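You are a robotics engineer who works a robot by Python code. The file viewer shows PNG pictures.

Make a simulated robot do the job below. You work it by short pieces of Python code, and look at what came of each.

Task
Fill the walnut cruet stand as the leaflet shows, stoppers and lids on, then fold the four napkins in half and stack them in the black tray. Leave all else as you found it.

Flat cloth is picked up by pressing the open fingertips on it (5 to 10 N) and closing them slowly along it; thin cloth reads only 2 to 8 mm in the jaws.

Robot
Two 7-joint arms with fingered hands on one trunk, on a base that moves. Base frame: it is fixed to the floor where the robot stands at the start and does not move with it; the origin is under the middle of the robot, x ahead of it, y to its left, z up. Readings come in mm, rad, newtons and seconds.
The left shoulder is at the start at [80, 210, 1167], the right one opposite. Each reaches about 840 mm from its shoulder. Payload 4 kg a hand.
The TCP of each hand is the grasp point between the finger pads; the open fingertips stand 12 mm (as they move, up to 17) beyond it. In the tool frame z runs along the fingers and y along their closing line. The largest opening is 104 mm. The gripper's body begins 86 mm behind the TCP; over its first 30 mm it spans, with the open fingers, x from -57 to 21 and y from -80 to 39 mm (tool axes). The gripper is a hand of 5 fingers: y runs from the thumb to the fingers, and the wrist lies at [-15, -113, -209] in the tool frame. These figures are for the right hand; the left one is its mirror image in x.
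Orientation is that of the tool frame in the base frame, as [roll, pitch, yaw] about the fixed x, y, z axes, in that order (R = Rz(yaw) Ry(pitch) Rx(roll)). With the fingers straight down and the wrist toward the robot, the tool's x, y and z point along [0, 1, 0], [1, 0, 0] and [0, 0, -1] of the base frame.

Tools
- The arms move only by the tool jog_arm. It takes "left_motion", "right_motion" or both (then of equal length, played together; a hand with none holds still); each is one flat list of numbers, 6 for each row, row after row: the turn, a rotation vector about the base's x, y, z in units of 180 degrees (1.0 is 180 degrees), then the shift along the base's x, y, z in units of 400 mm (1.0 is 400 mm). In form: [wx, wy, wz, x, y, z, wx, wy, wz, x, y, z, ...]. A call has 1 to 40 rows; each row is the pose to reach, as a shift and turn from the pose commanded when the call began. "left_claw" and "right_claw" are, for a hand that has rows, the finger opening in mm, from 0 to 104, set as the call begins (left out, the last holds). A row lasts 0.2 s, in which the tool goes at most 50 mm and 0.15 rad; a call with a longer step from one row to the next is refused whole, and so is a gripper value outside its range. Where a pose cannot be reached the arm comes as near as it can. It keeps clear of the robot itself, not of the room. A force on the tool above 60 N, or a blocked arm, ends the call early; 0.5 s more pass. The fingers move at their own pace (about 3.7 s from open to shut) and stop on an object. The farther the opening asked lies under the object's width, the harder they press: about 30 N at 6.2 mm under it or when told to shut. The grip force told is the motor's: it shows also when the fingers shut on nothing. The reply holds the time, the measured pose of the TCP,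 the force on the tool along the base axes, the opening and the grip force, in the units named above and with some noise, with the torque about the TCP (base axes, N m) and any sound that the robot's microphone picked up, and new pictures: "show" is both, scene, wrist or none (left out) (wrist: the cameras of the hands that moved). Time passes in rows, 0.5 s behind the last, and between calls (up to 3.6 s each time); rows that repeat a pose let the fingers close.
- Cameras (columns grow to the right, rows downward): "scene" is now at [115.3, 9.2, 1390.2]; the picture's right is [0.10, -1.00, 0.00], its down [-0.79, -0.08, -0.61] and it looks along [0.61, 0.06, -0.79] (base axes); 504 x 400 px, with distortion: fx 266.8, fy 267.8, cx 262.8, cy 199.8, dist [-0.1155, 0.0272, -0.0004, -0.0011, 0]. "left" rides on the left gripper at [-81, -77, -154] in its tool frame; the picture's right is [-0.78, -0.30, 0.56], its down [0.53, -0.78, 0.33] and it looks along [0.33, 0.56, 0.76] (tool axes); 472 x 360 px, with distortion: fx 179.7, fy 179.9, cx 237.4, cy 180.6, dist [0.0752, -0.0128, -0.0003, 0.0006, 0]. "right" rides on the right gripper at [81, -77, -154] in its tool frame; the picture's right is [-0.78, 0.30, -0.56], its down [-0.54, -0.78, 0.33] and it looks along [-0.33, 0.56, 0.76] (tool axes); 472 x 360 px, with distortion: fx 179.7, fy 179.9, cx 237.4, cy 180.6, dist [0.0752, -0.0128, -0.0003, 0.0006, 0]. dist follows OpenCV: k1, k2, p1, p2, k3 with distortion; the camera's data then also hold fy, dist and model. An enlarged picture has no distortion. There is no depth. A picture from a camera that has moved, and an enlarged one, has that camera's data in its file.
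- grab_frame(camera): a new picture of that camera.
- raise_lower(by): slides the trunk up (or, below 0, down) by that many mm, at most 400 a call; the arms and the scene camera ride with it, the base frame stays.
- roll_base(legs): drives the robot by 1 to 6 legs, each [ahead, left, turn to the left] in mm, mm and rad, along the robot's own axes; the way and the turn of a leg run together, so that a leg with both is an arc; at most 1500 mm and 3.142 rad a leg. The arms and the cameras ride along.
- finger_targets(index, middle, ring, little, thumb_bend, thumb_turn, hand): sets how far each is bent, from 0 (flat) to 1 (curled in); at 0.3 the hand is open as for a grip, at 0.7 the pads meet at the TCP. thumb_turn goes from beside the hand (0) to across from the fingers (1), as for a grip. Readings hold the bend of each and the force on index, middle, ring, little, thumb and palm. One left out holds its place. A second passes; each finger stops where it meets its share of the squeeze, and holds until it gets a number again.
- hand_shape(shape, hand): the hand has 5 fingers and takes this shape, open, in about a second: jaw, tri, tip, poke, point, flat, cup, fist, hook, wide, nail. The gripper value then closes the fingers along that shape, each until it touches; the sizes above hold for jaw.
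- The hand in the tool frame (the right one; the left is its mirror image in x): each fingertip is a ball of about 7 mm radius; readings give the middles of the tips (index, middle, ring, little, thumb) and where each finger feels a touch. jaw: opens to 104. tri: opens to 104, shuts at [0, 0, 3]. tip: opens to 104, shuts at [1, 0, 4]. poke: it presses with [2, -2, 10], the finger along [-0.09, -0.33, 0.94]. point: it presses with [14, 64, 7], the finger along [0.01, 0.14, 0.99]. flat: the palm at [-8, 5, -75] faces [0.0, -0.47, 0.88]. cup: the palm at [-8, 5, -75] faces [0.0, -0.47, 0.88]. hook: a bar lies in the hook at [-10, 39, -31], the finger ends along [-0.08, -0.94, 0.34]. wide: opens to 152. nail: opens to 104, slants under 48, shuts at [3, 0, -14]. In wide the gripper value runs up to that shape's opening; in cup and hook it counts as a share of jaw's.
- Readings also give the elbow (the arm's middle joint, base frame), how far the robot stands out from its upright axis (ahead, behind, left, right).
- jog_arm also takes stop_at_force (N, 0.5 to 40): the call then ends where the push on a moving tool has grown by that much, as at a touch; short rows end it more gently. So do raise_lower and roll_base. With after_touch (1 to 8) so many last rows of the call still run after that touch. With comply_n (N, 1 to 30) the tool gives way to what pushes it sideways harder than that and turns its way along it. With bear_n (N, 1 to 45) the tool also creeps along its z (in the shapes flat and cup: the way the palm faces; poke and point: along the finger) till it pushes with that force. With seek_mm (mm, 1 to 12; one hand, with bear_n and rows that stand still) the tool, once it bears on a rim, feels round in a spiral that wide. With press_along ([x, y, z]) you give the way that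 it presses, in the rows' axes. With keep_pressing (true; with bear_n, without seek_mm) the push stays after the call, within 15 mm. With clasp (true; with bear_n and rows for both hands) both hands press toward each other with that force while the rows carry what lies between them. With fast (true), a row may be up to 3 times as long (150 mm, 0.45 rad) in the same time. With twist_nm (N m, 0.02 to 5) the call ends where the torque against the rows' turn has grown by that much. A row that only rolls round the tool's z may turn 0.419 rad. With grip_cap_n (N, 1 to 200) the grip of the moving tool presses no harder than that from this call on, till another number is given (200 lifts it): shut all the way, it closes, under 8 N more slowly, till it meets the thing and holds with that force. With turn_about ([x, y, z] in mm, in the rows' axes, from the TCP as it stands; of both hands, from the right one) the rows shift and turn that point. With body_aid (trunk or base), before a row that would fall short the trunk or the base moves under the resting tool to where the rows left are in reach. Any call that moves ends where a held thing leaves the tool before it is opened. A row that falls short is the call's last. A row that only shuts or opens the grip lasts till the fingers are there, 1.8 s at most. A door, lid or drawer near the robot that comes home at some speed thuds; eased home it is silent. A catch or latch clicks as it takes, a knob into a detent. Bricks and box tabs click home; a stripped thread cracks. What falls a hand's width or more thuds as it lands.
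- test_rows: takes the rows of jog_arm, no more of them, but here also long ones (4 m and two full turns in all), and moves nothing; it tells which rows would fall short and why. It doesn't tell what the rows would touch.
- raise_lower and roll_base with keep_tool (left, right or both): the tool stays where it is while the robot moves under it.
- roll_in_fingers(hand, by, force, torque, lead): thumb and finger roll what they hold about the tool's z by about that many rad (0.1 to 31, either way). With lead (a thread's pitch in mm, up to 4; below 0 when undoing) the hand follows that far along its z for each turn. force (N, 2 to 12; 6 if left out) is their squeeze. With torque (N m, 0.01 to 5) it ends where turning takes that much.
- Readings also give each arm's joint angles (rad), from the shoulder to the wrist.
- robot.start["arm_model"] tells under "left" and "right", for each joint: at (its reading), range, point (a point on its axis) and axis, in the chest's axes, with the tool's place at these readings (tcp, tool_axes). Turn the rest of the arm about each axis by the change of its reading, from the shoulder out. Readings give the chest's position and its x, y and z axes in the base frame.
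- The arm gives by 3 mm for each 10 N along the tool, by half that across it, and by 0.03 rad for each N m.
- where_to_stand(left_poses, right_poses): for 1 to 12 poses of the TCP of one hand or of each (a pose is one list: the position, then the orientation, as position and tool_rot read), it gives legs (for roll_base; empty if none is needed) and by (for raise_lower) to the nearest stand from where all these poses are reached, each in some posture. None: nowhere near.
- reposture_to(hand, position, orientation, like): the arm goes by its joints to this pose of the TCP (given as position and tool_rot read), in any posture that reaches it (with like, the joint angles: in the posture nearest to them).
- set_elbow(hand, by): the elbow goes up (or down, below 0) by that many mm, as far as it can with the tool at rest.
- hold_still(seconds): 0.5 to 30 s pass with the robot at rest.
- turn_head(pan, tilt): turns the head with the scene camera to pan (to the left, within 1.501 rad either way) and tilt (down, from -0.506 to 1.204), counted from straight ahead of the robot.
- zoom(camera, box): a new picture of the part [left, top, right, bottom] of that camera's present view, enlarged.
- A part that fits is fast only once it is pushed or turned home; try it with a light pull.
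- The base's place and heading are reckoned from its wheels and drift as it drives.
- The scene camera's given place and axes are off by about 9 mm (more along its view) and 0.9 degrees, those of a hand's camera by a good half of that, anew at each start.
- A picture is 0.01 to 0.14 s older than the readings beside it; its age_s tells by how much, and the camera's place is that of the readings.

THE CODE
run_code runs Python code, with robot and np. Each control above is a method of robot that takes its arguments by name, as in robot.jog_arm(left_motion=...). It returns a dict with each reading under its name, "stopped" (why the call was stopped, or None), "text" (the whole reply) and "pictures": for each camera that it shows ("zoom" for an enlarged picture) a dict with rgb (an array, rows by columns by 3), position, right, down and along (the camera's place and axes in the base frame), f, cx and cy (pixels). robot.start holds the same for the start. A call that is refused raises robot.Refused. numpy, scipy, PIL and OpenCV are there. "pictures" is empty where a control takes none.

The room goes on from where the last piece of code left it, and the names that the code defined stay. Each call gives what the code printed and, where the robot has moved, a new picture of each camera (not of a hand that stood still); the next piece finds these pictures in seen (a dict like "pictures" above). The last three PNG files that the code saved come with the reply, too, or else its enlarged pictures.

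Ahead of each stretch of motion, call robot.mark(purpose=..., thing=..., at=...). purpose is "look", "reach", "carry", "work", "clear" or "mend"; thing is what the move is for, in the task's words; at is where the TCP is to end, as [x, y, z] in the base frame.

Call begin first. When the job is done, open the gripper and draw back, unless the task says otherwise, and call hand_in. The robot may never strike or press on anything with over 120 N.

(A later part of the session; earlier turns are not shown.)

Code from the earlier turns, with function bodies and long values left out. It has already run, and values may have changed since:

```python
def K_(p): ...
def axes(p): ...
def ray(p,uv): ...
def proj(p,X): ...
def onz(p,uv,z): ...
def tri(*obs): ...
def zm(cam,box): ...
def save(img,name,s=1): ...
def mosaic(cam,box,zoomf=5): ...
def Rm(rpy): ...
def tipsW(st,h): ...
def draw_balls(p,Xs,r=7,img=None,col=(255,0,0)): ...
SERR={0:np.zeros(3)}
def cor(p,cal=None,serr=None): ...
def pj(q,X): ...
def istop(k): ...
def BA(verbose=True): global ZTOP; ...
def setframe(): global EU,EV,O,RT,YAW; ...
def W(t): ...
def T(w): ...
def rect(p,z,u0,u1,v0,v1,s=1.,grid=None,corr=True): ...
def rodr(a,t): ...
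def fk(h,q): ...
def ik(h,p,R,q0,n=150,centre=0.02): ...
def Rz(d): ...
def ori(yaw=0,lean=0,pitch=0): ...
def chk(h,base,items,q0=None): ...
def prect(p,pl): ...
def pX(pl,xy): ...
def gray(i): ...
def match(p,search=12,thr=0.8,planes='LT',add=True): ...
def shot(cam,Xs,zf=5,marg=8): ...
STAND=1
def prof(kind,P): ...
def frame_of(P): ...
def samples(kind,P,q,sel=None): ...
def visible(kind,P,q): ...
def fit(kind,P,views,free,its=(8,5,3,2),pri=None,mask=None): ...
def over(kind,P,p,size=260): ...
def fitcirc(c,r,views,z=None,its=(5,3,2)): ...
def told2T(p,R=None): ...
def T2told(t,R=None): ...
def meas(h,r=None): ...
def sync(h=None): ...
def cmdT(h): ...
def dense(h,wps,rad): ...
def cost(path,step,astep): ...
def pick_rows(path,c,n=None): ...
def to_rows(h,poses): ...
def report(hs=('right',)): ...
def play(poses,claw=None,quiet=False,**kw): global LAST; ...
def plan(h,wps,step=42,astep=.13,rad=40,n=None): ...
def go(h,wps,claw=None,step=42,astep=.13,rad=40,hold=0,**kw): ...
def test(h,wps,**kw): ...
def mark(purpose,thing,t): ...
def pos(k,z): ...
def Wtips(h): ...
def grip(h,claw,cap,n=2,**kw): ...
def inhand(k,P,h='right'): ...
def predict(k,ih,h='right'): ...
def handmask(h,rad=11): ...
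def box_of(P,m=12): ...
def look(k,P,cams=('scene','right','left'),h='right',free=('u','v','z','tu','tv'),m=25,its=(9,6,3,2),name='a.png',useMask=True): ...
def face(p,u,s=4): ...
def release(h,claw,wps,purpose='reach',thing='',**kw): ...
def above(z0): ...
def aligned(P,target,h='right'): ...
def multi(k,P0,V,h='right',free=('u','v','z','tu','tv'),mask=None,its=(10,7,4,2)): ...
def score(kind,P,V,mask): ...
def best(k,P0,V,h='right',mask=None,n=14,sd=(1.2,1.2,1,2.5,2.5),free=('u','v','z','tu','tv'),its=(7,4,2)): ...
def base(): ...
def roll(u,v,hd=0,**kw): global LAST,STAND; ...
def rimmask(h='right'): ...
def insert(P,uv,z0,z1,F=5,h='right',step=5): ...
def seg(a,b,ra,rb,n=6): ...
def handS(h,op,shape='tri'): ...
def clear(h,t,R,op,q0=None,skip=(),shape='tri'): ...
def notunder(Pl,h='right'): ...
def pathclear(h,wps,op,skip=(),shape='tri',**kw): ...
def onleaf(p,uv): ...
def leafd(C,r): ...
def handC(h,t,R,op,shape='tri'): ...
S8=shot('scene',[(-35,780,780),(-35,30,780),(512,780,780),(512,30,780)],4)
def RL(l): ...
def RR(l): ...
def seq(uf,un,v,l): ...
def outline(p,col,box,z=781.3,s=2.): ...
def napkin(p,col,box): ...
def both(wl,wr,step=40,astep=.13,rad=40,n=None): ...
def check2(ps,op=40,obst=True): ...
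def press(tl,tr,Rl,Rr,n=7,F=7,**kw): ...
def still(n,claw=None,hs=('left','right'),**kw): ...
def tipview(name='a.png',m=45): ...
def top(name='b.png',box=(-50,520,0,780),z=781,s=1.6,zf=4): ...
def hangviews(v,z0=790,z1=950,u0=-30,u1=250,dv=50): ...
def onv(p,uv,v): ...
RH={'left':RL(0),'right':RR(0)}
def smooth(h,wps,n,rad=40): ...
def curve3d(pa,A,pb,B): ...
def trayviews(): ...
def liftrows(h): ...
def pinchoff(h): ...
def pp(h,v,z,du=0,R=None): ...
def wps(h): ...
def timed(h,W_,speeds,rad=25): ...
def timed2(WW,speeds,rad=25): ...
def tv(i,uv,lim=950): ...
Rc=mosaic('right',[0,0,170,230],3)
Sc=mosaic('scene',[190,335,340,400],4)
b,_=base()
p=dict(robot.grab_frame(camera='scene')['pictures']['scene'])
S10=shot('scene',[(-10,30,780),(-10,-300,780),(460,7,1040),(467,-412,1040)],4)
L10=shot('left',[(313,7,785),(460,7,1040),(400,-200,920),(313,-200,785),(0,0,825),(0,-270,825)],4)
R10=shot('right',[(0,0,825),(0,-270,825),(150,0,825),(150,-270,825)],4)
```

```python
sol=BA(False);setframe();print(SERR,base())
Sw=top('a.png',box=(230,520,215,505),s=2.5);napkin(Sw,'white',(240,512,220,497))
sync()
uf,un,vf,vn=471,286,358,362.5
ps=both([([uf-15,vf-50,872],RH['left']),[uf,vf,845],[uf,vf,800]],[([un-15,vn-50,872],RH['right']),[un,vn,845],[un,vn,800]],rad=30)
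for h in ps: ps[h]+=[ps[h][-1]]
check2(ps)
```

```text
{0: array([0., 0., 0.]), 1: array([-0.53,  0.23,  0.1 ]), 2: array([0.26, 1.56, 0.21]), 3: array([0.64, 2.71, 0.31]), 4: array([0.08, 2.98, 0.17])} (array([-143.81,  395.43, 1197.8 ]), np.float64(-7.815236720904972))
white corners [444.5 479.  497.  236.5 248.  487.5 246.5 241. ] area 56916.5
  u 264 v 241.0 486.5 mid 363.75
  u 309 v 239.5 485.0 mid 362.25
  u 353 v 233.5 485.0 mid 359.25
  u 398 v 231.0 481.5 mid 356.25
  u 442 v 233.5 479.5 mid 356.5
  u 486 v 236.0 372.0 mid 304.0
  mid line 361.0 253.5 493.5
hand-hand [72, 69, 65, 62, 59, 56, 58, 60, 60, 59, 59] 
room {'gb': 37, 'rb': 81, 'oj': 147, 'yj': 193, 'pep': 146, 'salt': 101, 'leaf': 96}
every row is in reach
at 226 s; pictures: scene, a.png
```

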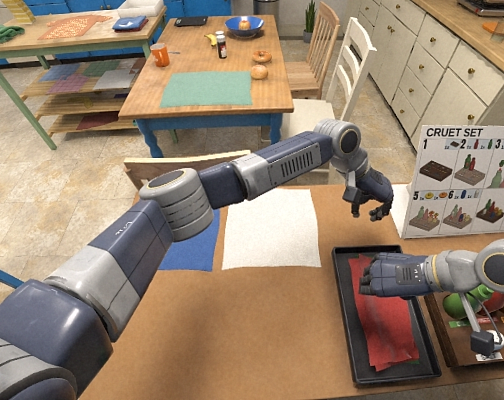

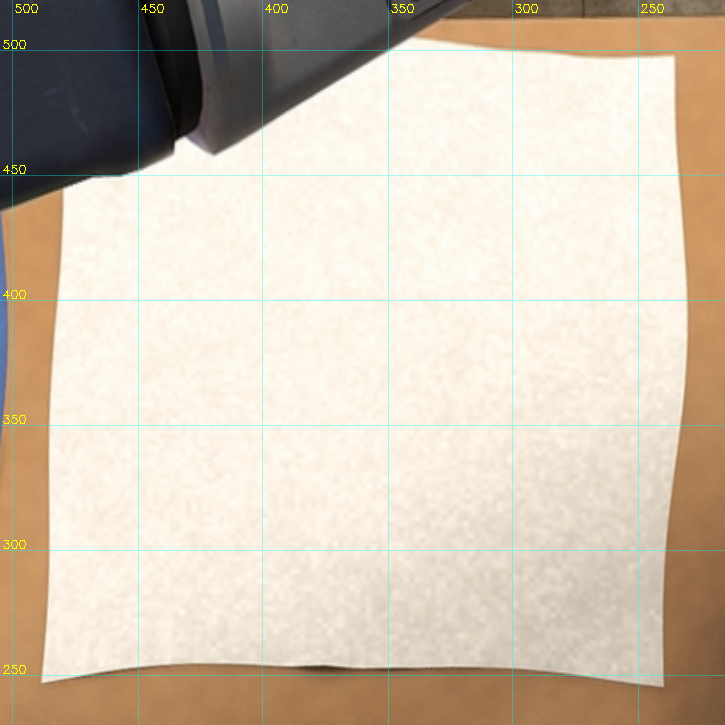

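```python
uf,un,vf,vn=476,281,358.3,362.8
mark('reach','white napkin',[uf,vf,792])
LAST=robot.hand_shape(shape='tri',hand='right');sync()
ps=both([([uf-15,vf-50,872],RH['left']),[uf,vf,845],[uf,vf,800]],[([un-15,vn-50,872],RH['right']),[un,vn,845],[un,vn,800]],rad=30,step=34)
for h in ps: ps[h]+=[ps[h][-1]]
check2(ps)
play(ps,claw=42);sync()
mark('work','white napkin',[uf,vf,792])
press([uf,vf],[un,vn],RH['left'],RH['right'],n=7,F=10);print(LAST['left_fingertips'],LAST['right_fingertips'])
tipview()
```

```text
hand-hand [73, 71, 68, 66, 64, 62, 62, 64, 66, 66, 66, 66] 
room {'gb': 35, 'rb': 79, 'oj': 148, 'yj': 191, 'pep': 145, 'salt': 98, 'leaf': 94}
every row is in reach

left t 230.6 at [476.24 358.   799.8 ] off cmd [ 0.24 -0.3  -0.2 ] [-0.02  0.   -0.01] F [0.9, 1.4, 0.1] M [-0.15, 0.11, -0.02] open 41.4 grip 0.1 [0.0, 0.0, 0.0, 0.1, 0.1, 0.0] 
   q [0.136, 1.105, -1.051, 0.497, 1.545, -1.161, -1.332] elbow [ 225.  612. 1054.] stopped None
right t 230.6 at [281.13 362.72 800.5 ] off cmd [ 0.13 -0.08  0.5 ] [-0.09  0.   -0.2 ] F [-0.7, 0.6, 0.6] M [-0.08, -0.09, 0.14] open 41.9 grip 0.1 [0.0, 0.0, 0.0, 0.0, 0.1, 0.0] 
   q [0.461, 0.908, -1.477, 1.384, 1.405, -1.1, -0.932] elbow [  88.   29. 1012.] stopped None
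  >> left joints allow a turn about the tool's z of [0.175, -2.793]
  >> right joints allow a turn about the tool's z of [2.618, -2.269]
left t 232.5 at [476.73 357.31 792.  ] off cmd [ 0.73 -0.99 -3.8 ] [-0.38 -0.23  0.17] F [-0.4, 2.3, 12.8] M [0.1, -0.01, 0.18] open 41.6 grip 0.1 [0.0, 0.1, 0.0, 0.1, 4.2, 0.0] 
   q [0.113, 1.1, -1.033, 0.445, 1.555, -1.147, -1.37] elbow [ 224.  606. 1053.] stopped None
right t 232.5 at [281.18 363.63 792.2 ] off cmd [ 0.18  0.83 -4.3 ] [-0.09 -0.11  0.2 ] F [-0.2, 0.1, 8.8] M [-0.25, -0.06, -0.1] open 43.0 grip 0.0 [0.1, 0.1, 0.0, 0.1, 0.1, 0.0] 
   q [0.449, 0.894, -1.475, 1.353, 1.407, -1.091, -0.963] elbow [  88.   34. 1009.] stopped None
  >> left_mean force [0.66, 1.43, 8.91]
  >> left_touch [None, None, None, None, [-4.1, -32.7, 11.6]]
  >> right_mean force [-0.04, 0.63, 8.98]
  >> left joints allow a turn about the tool's z of [0.175, -2.618]
  >> right joints allow a turn about the tool's z of [2.793, -2.269]
[[-9.2, 27.2, 3.7], [7.8, 27.7, 4.0], [25.1, -7.0, -55.0], [36.6, -9.0, -62.0], [-0.3, -30.6, 3.8]] [[8.4, 28.5, 4.0], [-9.4, 28.5, 4.1], [-25.0, -7.1, -55.2], [-35.7, -8.2, -61.2], [-0.2, -30.3, 3.1]]
at 232 s; pictures: scene, right, left, a.png
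```

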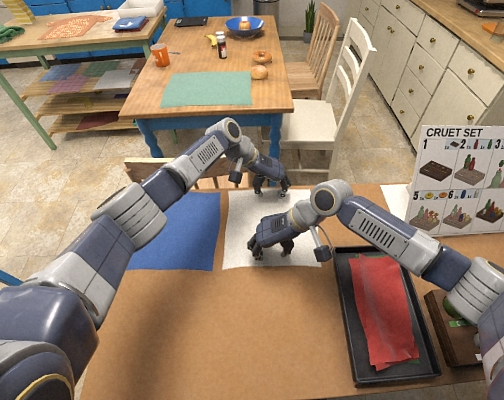

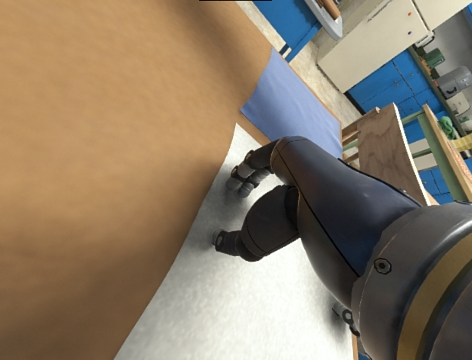

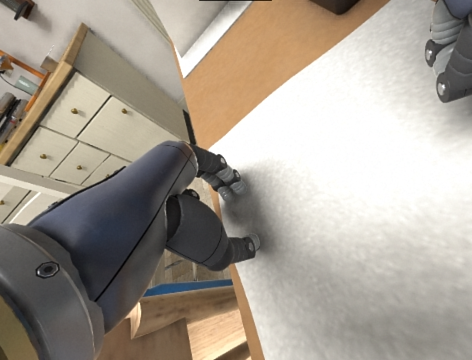

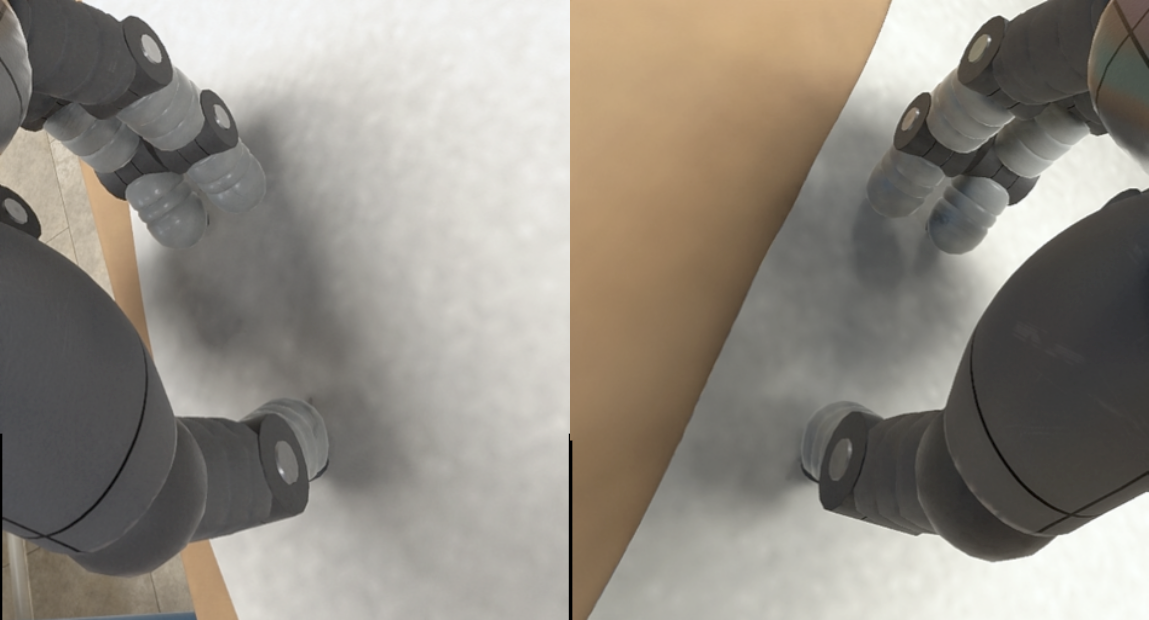

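```python
still(12,claw=0,bear_n=10,press_along=[0,0,-1],grip_cap_n=7.5);print(LAST['left_fingertips'],LAST['right_fingertips'])
tipview()
p=top(box=(230,520,215,505),s=2.4)
```

```text
left t 238.4 at [477.36 360.45 791.4 ] off cmd [ 0.63  3.14 -0.6 ] [ 0.29  0.06 -0.06] F [1.0, 2.7, 10.1] M [0.33, 0.03, -0.02] open 0.0 grip 7.4 [0.1, 0.0, 0.0, 0.1, 11.0, 0.1] 
   q [0.117, 1.1, -1.033, 0.449, 1.546, -1.15, -1.368] elbow [ 225.  607. 1053.] stopped None
right t 238.4 at [281.17 365.35 791.5 ] off cmd [-0.01  1.73 -0.7 ] [ 0.18 -0.06  0.06] F [0.5, 3.7, 10.1] M [-0.39, 0.01, 0.04] open 6.1 grip 7.9 [0.0, 0.0, 0.1, 0.0, 0.0, 0.0] 
   q [0.449, 0.89, -1.475, 1.354, 1.405, -1.087, -0.967] elbow [  87.   34. 1007.] stopped None
  >> left_mean force [0.73, 3.78, 9.58]
  >> left_touch [None, None, None, None, [-1.8, -3.3, 7.9]]
  >> right_mean force [0.34, 3.64, 10.15]
  >> left joints allow a turn about the tool's z of [0.175, -2.618]
  >> right joints allow a turn about the tool's z of [2.793, -2.269]
[[-9.0, 15.9, 3.1], [9.0, -3.2, 3.8], [25.0, -3.9, -66.0], [37.5, -6.1, -69.5], [-1.8, 0.0, 2.5]] [[8.1, 8.3, 3.4], [-8.5, -2.1, 3.2], [-25.1, -3.8, -65.1], [-36.5, -6.0, -69.3], [1.6, -12.3, 1.8]]
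at 238 s; pictures: scene, right, left, a.png, b.png
```

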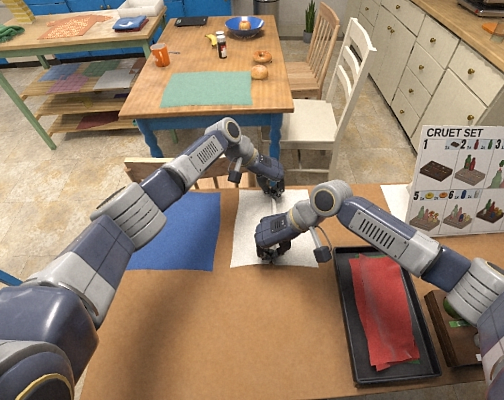

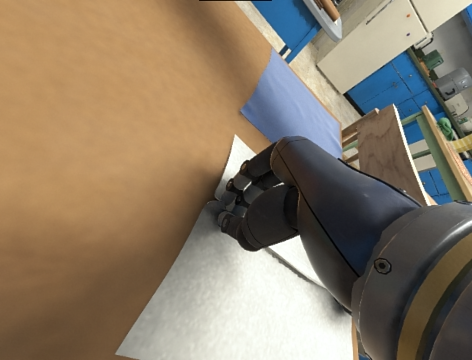

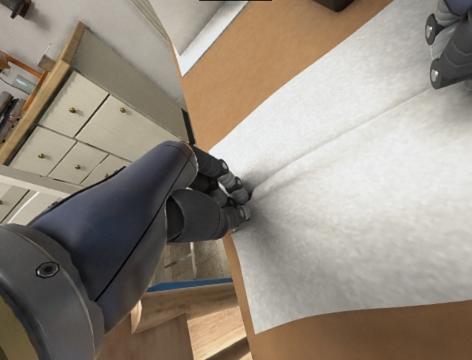

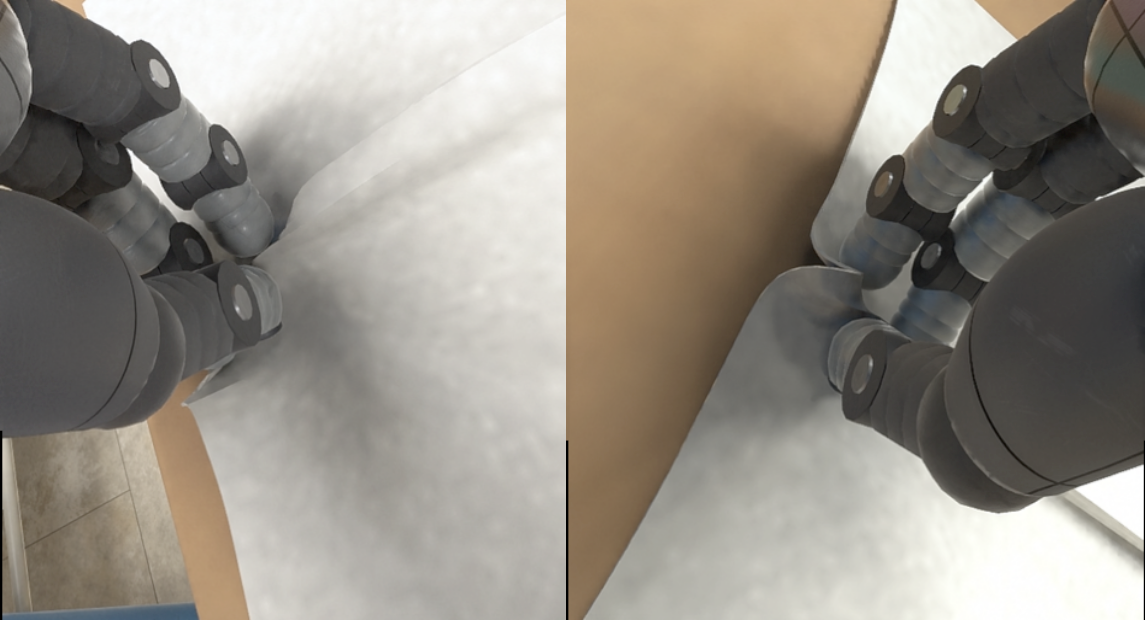

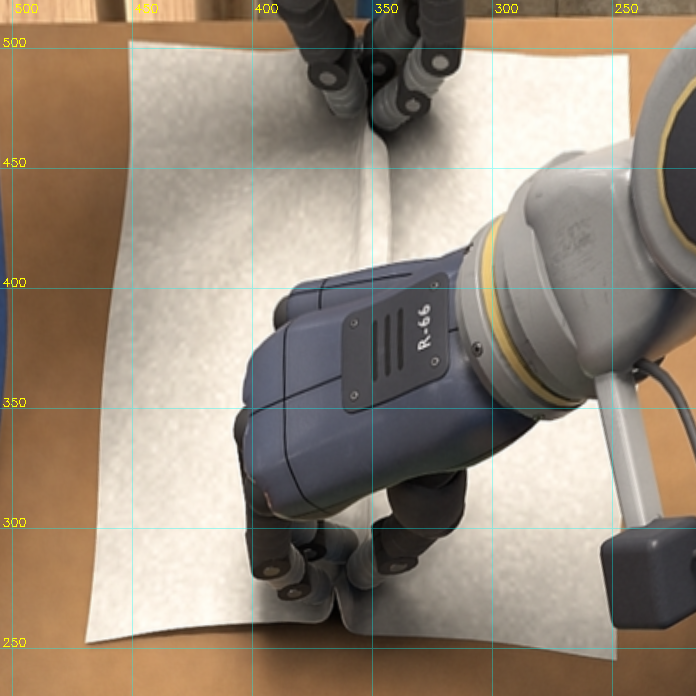

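```python
sync()
def pinch_idx(h):
    t=np.array(LAST[h+'_fingertips']);return (t[0]+t[4])/2
OFT={h:pinch_idx(h) for h in('left','right')};P0={h:meas(h)[0]+RH[h]@OFT[h] for h in OFT};print(OFT,P0)
sep=np.linalg.norm((P0['left']-P0['right'])[:2]);print(sep)
um=(P0['left'][0]+P0['right'][0])/2-25;vm=357
E={'left':np.array([um+sep/2,vm,935.]),'right':np.array([um-sep/2,vm,935.])}
mark('work','white napkin',E['left'])
fs=[.04,.09,.16,.25,.36,.48,.61,.74,.85,.93,.98,1]
ps={h:[(P0[h]+(E[h]-P0[h])*np.array([f**3,f,f])-RH[h]@OFT[h],RH[h]) for f in fs] for h in OFT};check2(ps,op=6)
play(ps);print(LAST['left_fingertips'],LAST['right_fingertips'])
HV=hangviews(vm,u0=200,u1=500)
```

```text
{'left': array([-5.4 ,  7.95,  2.8 ]), 'right': array([ 4.85, -2.  ,  2.6 ])} {'left': array([471.96, 352.5 , 788.6 ]), 'right': array([276.32, 363.35, 788.9 ])}
195.94010886729393
hand-hand [66, 67, 67, 68, 68, 69, 70, 71, 71, 72, 72, 72] 
room {'gb': 37, 'rb': 94, 'oj': 165, 'yj': 225, 'pep': 197, 'salt': 101, 'leaf': 200}
every row is in reach

left t 241.4 at [451.01 363.55 933.6 ] off cmd [-1.5 -1.4 -4.2] [0.02 0.23 0.05] F [-0.9, -0.8, -1.2] M [0.19, -0.12, -0.04] open 2.0 grip 3.0 [0.0, 0.0, 0.1, 0.0, 0.0, 0.0] 
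   q [0.311, 1.213, -1.051, 0.935, 1.497, -1.361, -0.969] elbow [ 232.  659. 1084.] stopped None
right t 241.4 at [256.27 356.55 934.1 ] off cmd [ 0.25 -2.45 -3.5 ] [-0.09  0.11 -0.14] F [0.6, -0.6, 1.2] M [0.07, 0.13, -0.04] open 2.9 grip 7.5 [0.0, 0.1, 0.0, 0.0, 0.1, 0.1] 
   q [0.501, 1.114, -1.337, 1.67, 1.508, -1.306, -0.651] elbow [ 107.    4. 1061.] stopped None
  >> left joints allow a turn about the tool's z of [0.698, -3.142]
  >> right joints allow a turn about the tool's z of [3.142, -2.618]
[[-8.0, 17.9, 3.4], [9.5, -1.0, 1.6], [25.0, -3.9, -66.0], [36.8, -5.0, -71.8], [-2.9, 2.5, -0.1]] [[8.3, 7.7, 2.6], [-9.5, -2.3, 4.3], [-25.1, -3.8, -65.1], [-36.5, -6.0, -69.3], [1.9, -10.1, 1.8]]
at 242 s; pictures: scene, right, left, a.png, b.png, c.png
```

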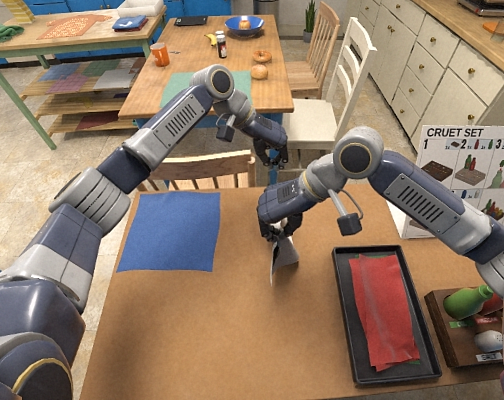

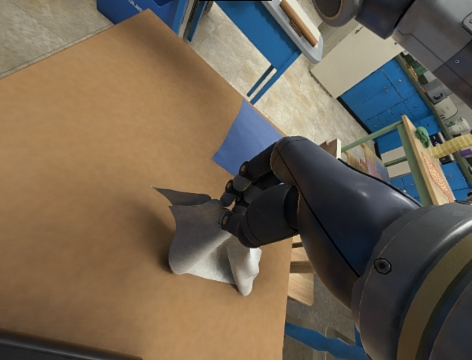

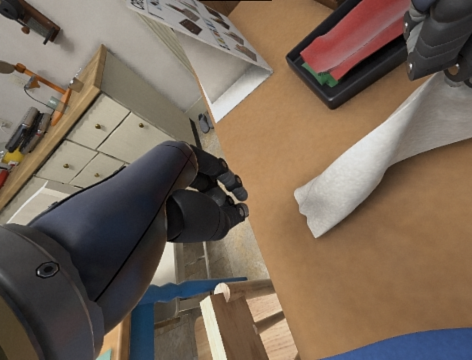

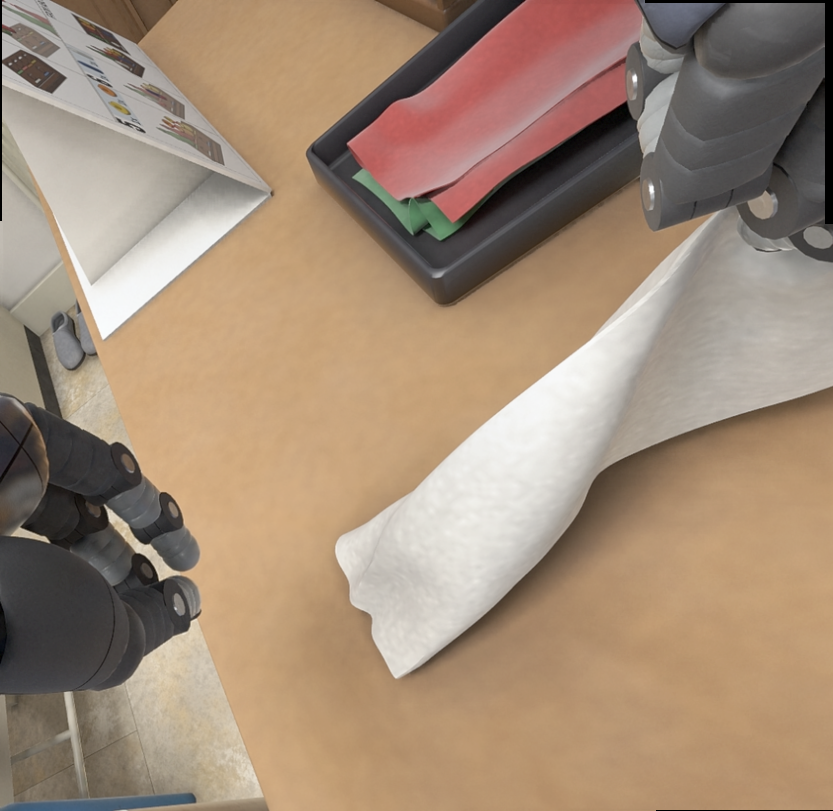

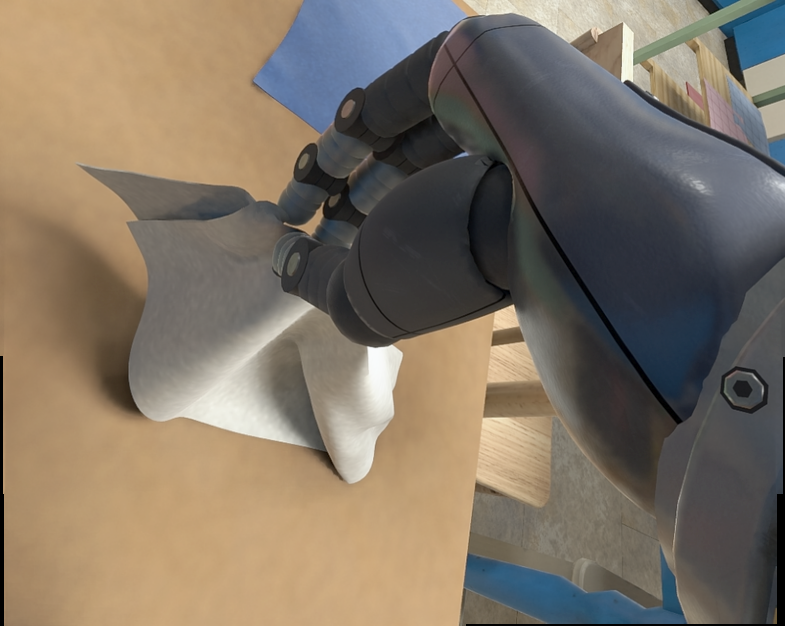

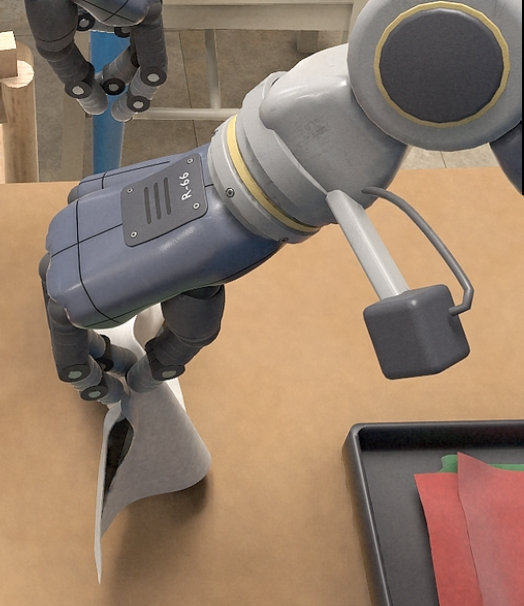

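```python
A_,B_,C_=[cor(p) for p in HV]
for nm,ob in dict(farR=[(A_,(338,545)),(B_,(353,483))],farL=[(A_,(398,678)),(B_,(402,352))],farM=[(A_,(354,605)),(B_,(393,420))],NL=[(B_,(78,164)),(C_,(99,585))],NR=[(B_,(127,222)),(C_,(99,543))],bulge=[(B_,(150,420)),(C_,(208,478))]).items():
    X,e=tri(*ob);print(nm,T(X),e)
Vz=[shot(c,[(u,v,z) for u in(250,420) for v in(290,420) for z in(780,850)],5,3) for c in('left','right')]
save(Vz[0]['rgb'],'a.png');save(Vz[1]['rgb'],'b.png')
pz=shot('left',[(u,v,z) for u in(200,290) for v in(40,200) for z in(780,820)],6,3);save((255*(pz['rgb']/255.)**.7).astype(np.uint8),'c.png',1.5)
```

```text
farR [412.09 306.2  777.95] [0.7, 0.7]
farL [417.34 388.16 790.65] [0.6, 0.6]
farM [419.13 346.14 793.03] [1.5, 1.5]
NL [179.86 370.74 843.12] [0.7, 0.7]
NR [213.92 368.27 814.12] [0.7, 0.7]
bulge [280.48 294.72 758.38] [5.1, 5.1]
at 242 s; pictures: a.png, b.png, c.png
```

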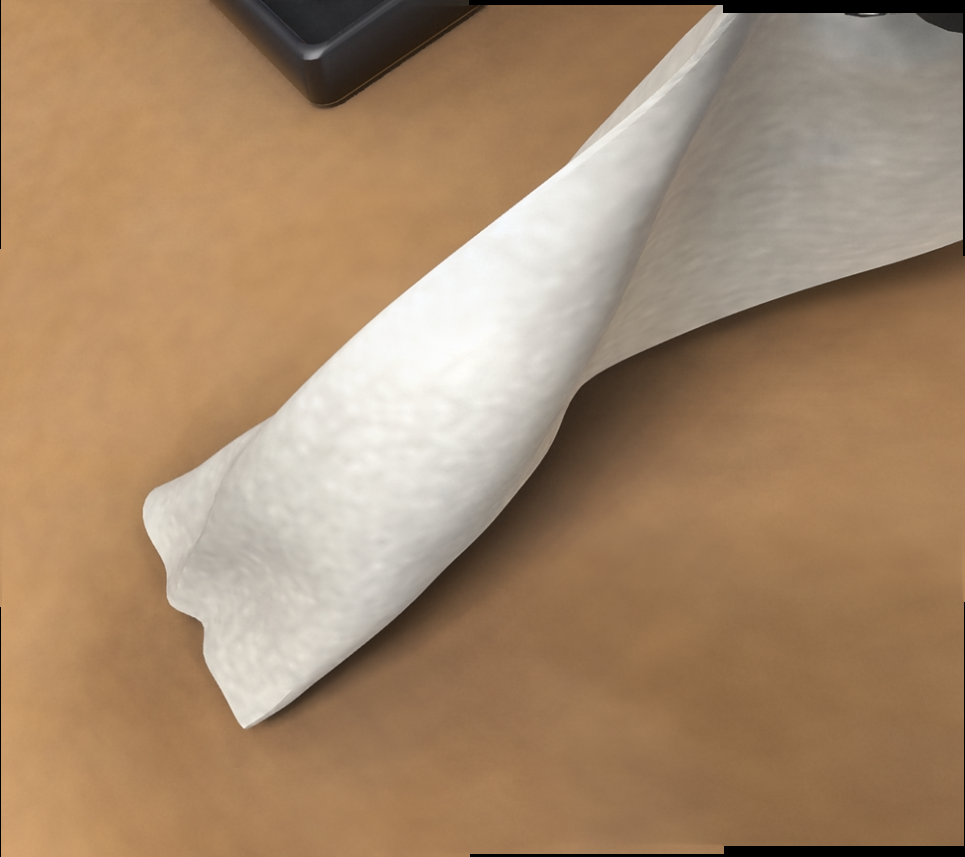

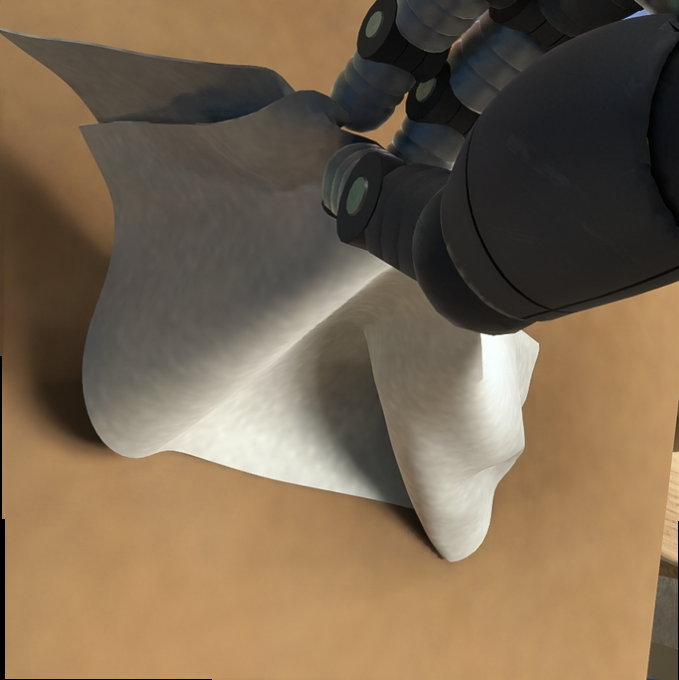

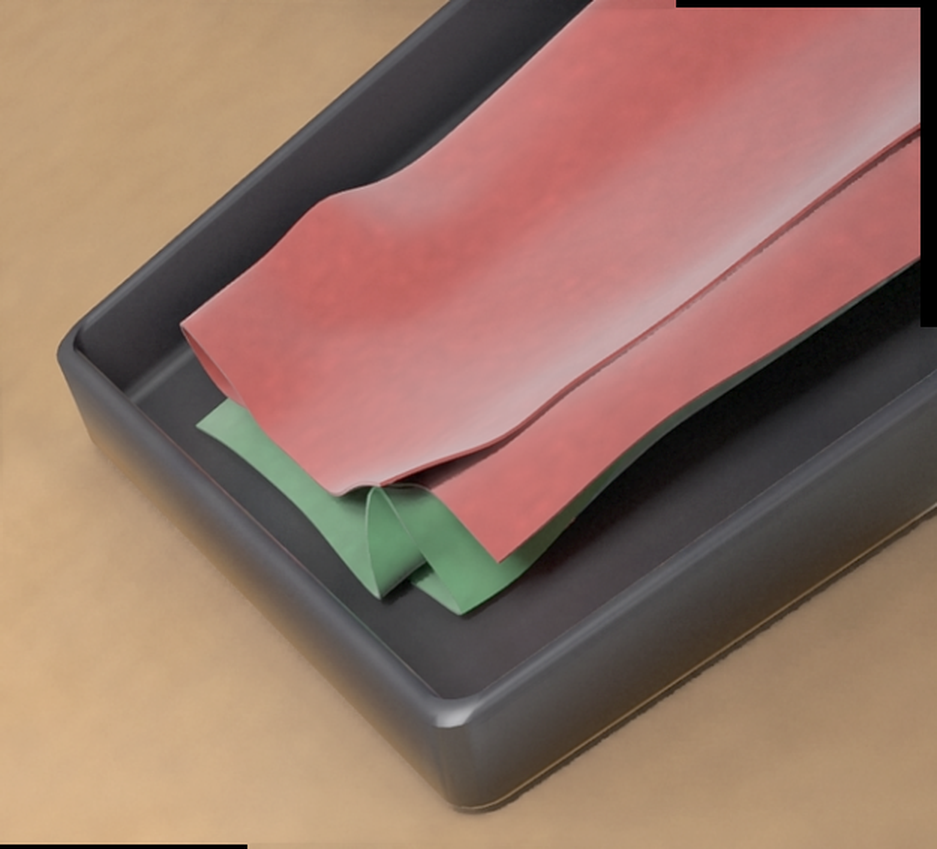

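```python
sync()
mark('mend','white napkin',[255,357,1052])
pr=smooth('right',[([258,357,1000],RH['right']),[255,357,1052]],8)
check2({'left':[cmdT('left')]*8,'right':pr},op=6)
play({'right':pr+[pr[-1]]*2},grip_cap_n=18);print(LAST['right_fingertips'])
HV=hangviews(357,z0=780,z1=1050,u0=170,u1=400,dv=70)
```

```text
hand-hand [69, 64, 57, 51, 50, 52, 53, 54] 
room {'gb': 84, 'rb': 117, 'oj': 192, 'yj': 239, 'pep': 224, 'salt': 167, 'leaf': 235}
every row is in reach

right t 244.5 at [ 255.37  357.21 1052.2 ] off cmd [0.37 0.21 0.2 ] [-0.09  0.11 -0.14] F [1.3, 0.9, 0.2] M [-0.08, 0.33, 0.03] open 1.7 grip 18.2 [0.0, 0.1, 0.1, 0.0, 0.0, 0.1] 
   q [0.422, 1.358, -1.114, 1.667, 1.703, -1.475, -0.496] elbow [ 141.    8. 1125.] stopped None
  >> left_mean force [-0.98, -0.85, -1.07]
  >> right_mean force [1.22, 0.63, 0.1]
  >> right joints allow a turn about the tool's z of [2.793, -1.92]
[[8.4, 6.4, 2.2], [-8.0, -2.8, 4.3], [-25.1, -3.8, -65.1], [-36.5, -6.0, -69.3], [2.8, -7.0, 1.2]]
at 246 s; pictures: scene, right, a.png, b.png, c.png
```

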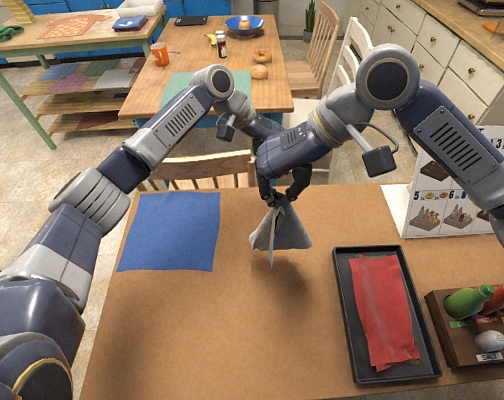

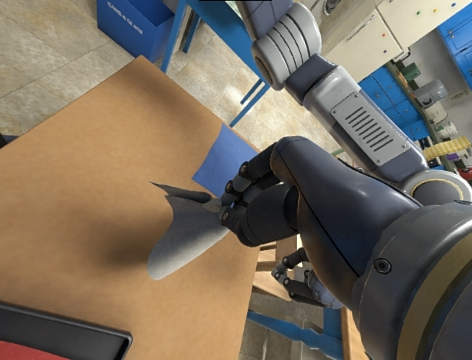

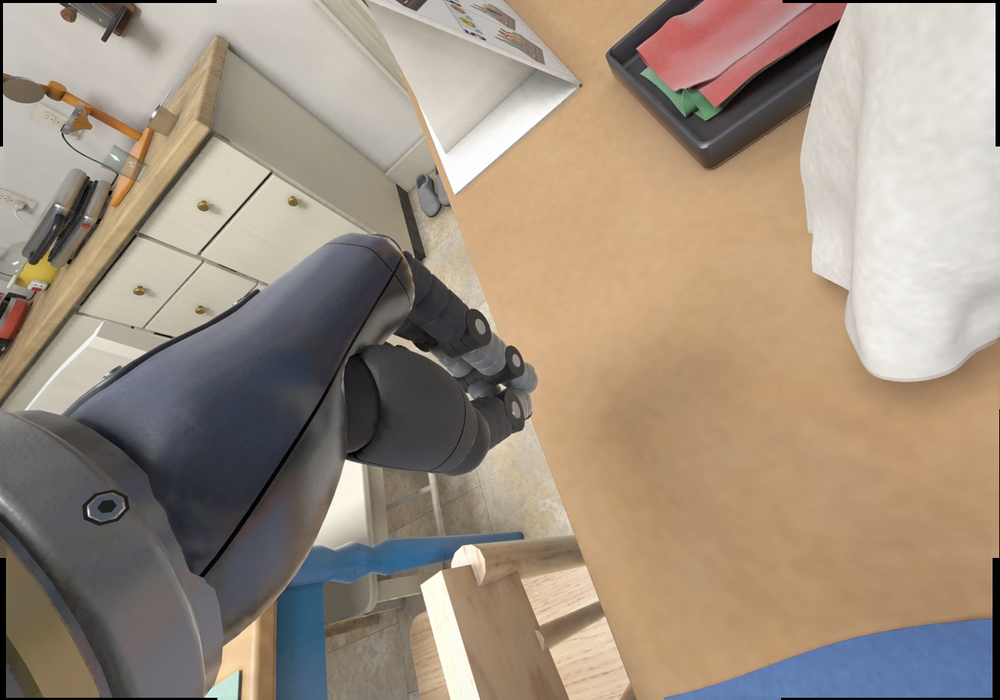

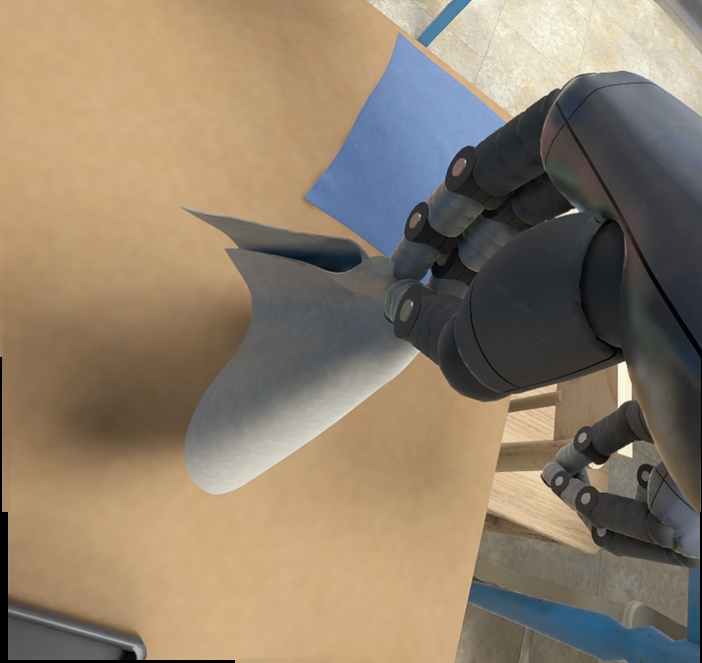

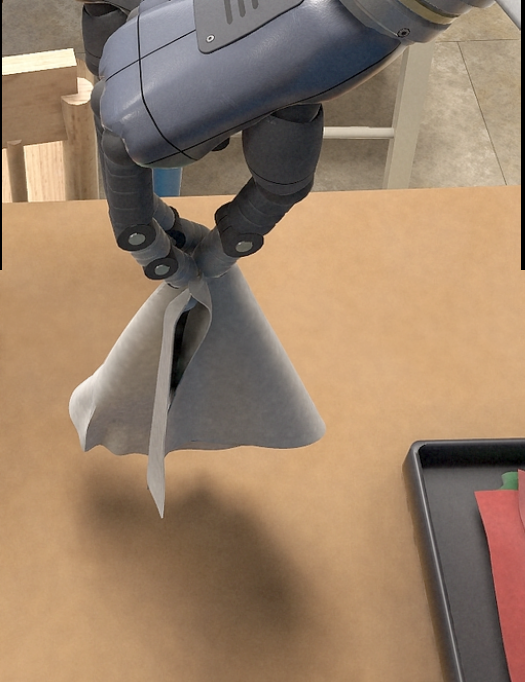

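```python
print(meas('left'),meas('right'),base())
print({k:LAST[k] for k in LAST if 'opening' in k or 'grip' in k or 'shape' in k})
V=hangviews(357,z0=780,z1=1070,u0=130,u1=400,dv=120)
```

```text
(array([451.01, 363.55, 933.3 ]), array([[ 1., -0., -0.],
       [-0., -1.,  0.],
       [-0., -0., -1.]])) (array([ 255.37,  357.21, 1052.2 ]), array([[-1.,  0., -0.],
       [ 0.,  1., -0.],
       [ 0., -0., -1.]])) (array([-142.36,  396.81, 1196.9 ]), np.float64(-7.826690418960948))
{'left_gripper_width': 0.0, 'left_shape': 'tri', 'right_gripper_width': 1.7, 'right_shape': 'tri'}
at 246 s; pictures: a.png, b.png, c.png
```

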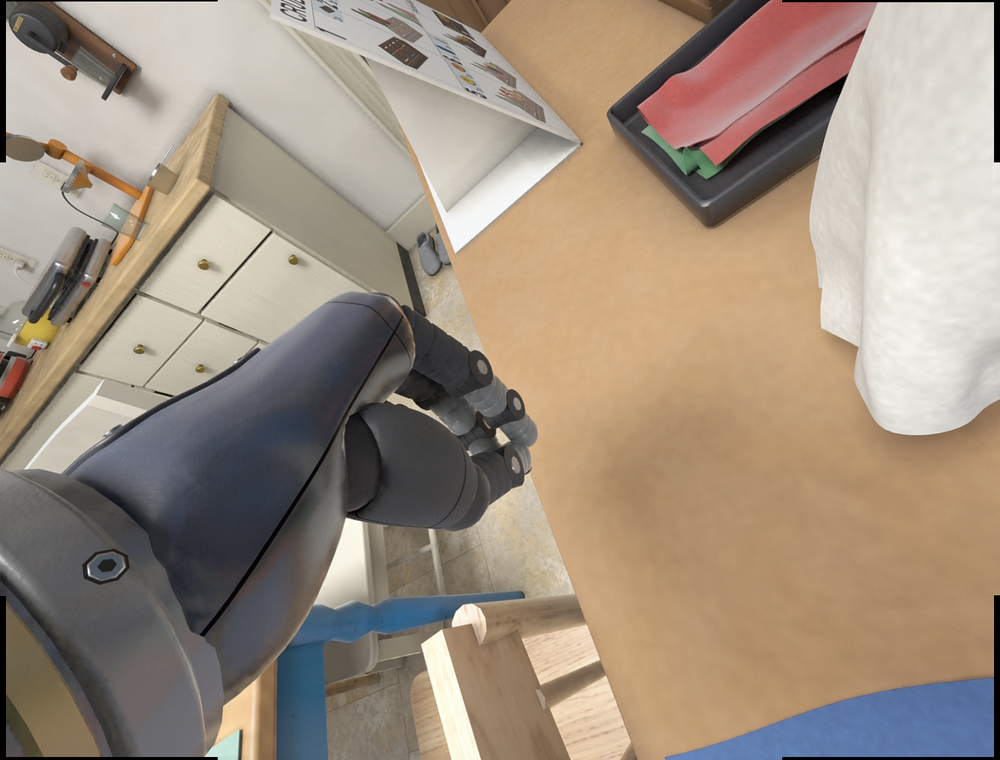

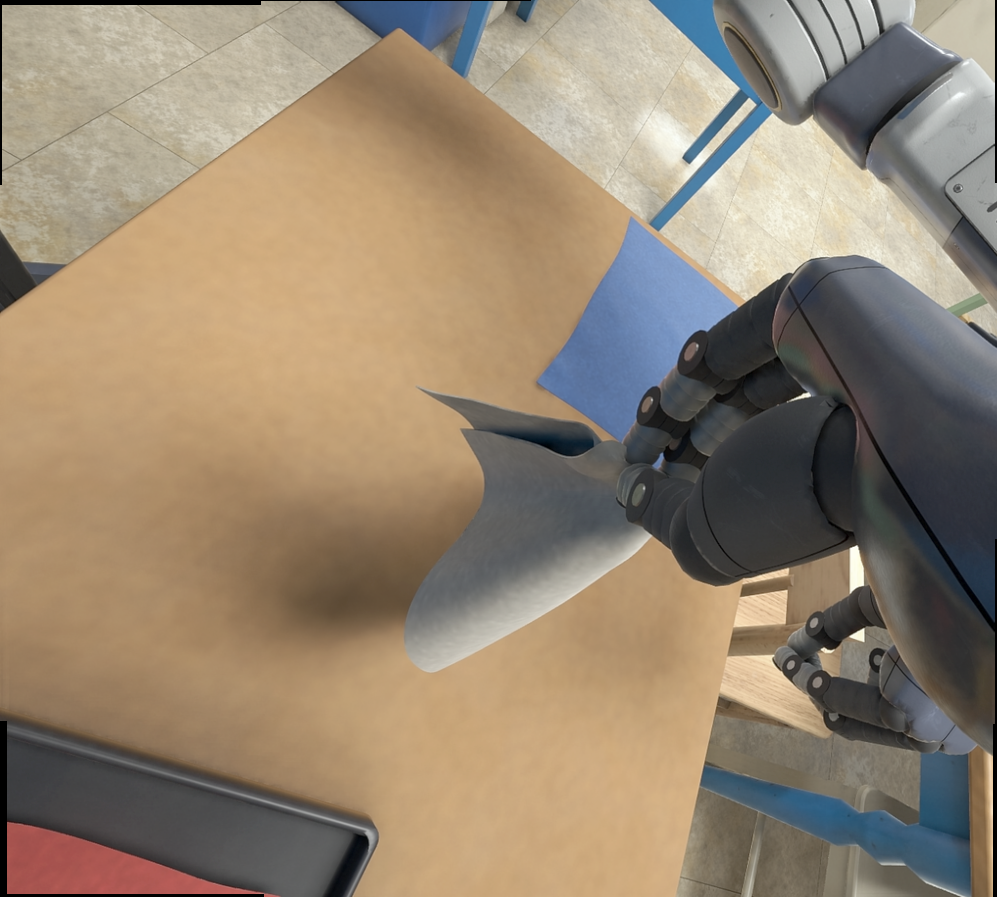

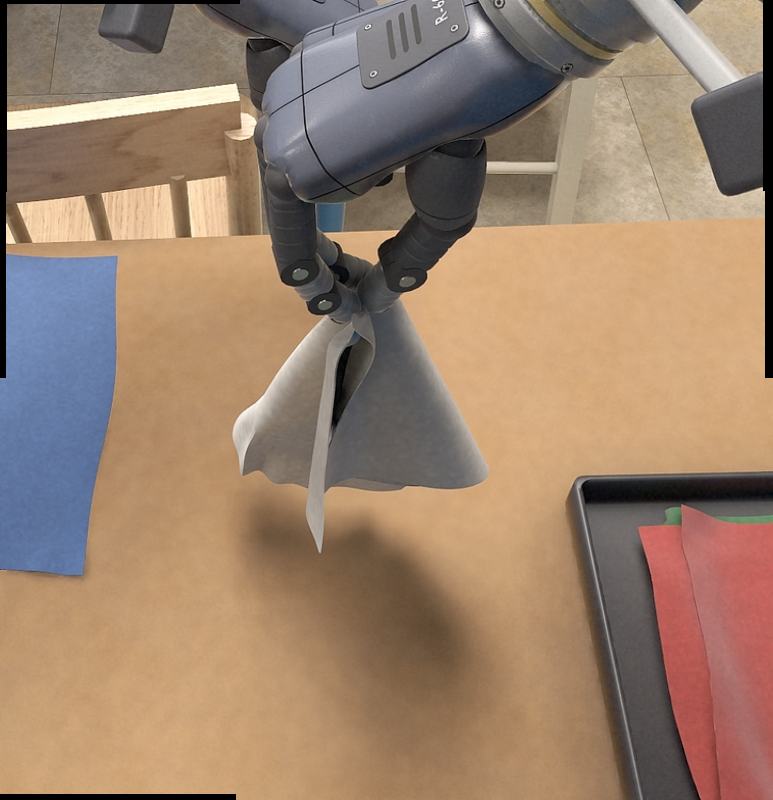

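```python
V=[]
for c,n in(('left','a'),('right','b'),('scene','c')):
    p=shot(c,[(u,v,z) for u in(200,320) for v in(270,440) for z in(790,940)],6,4);V.append(p)
    im=(255*(p['rgb']/255.)**.9).astype(np.uint8);s=min(1.6,1000/max(im.shape));print(c,im.shape,s);save(im,n+'.png',s)
```

```text
left (2041, 2658, 3) 0.3762227238525207
right (895, 839, 3) 1.1173184357541899
scene (542, 601, 3) 1.6
at 246 s; pictures: a.png, b.png, c.png
```

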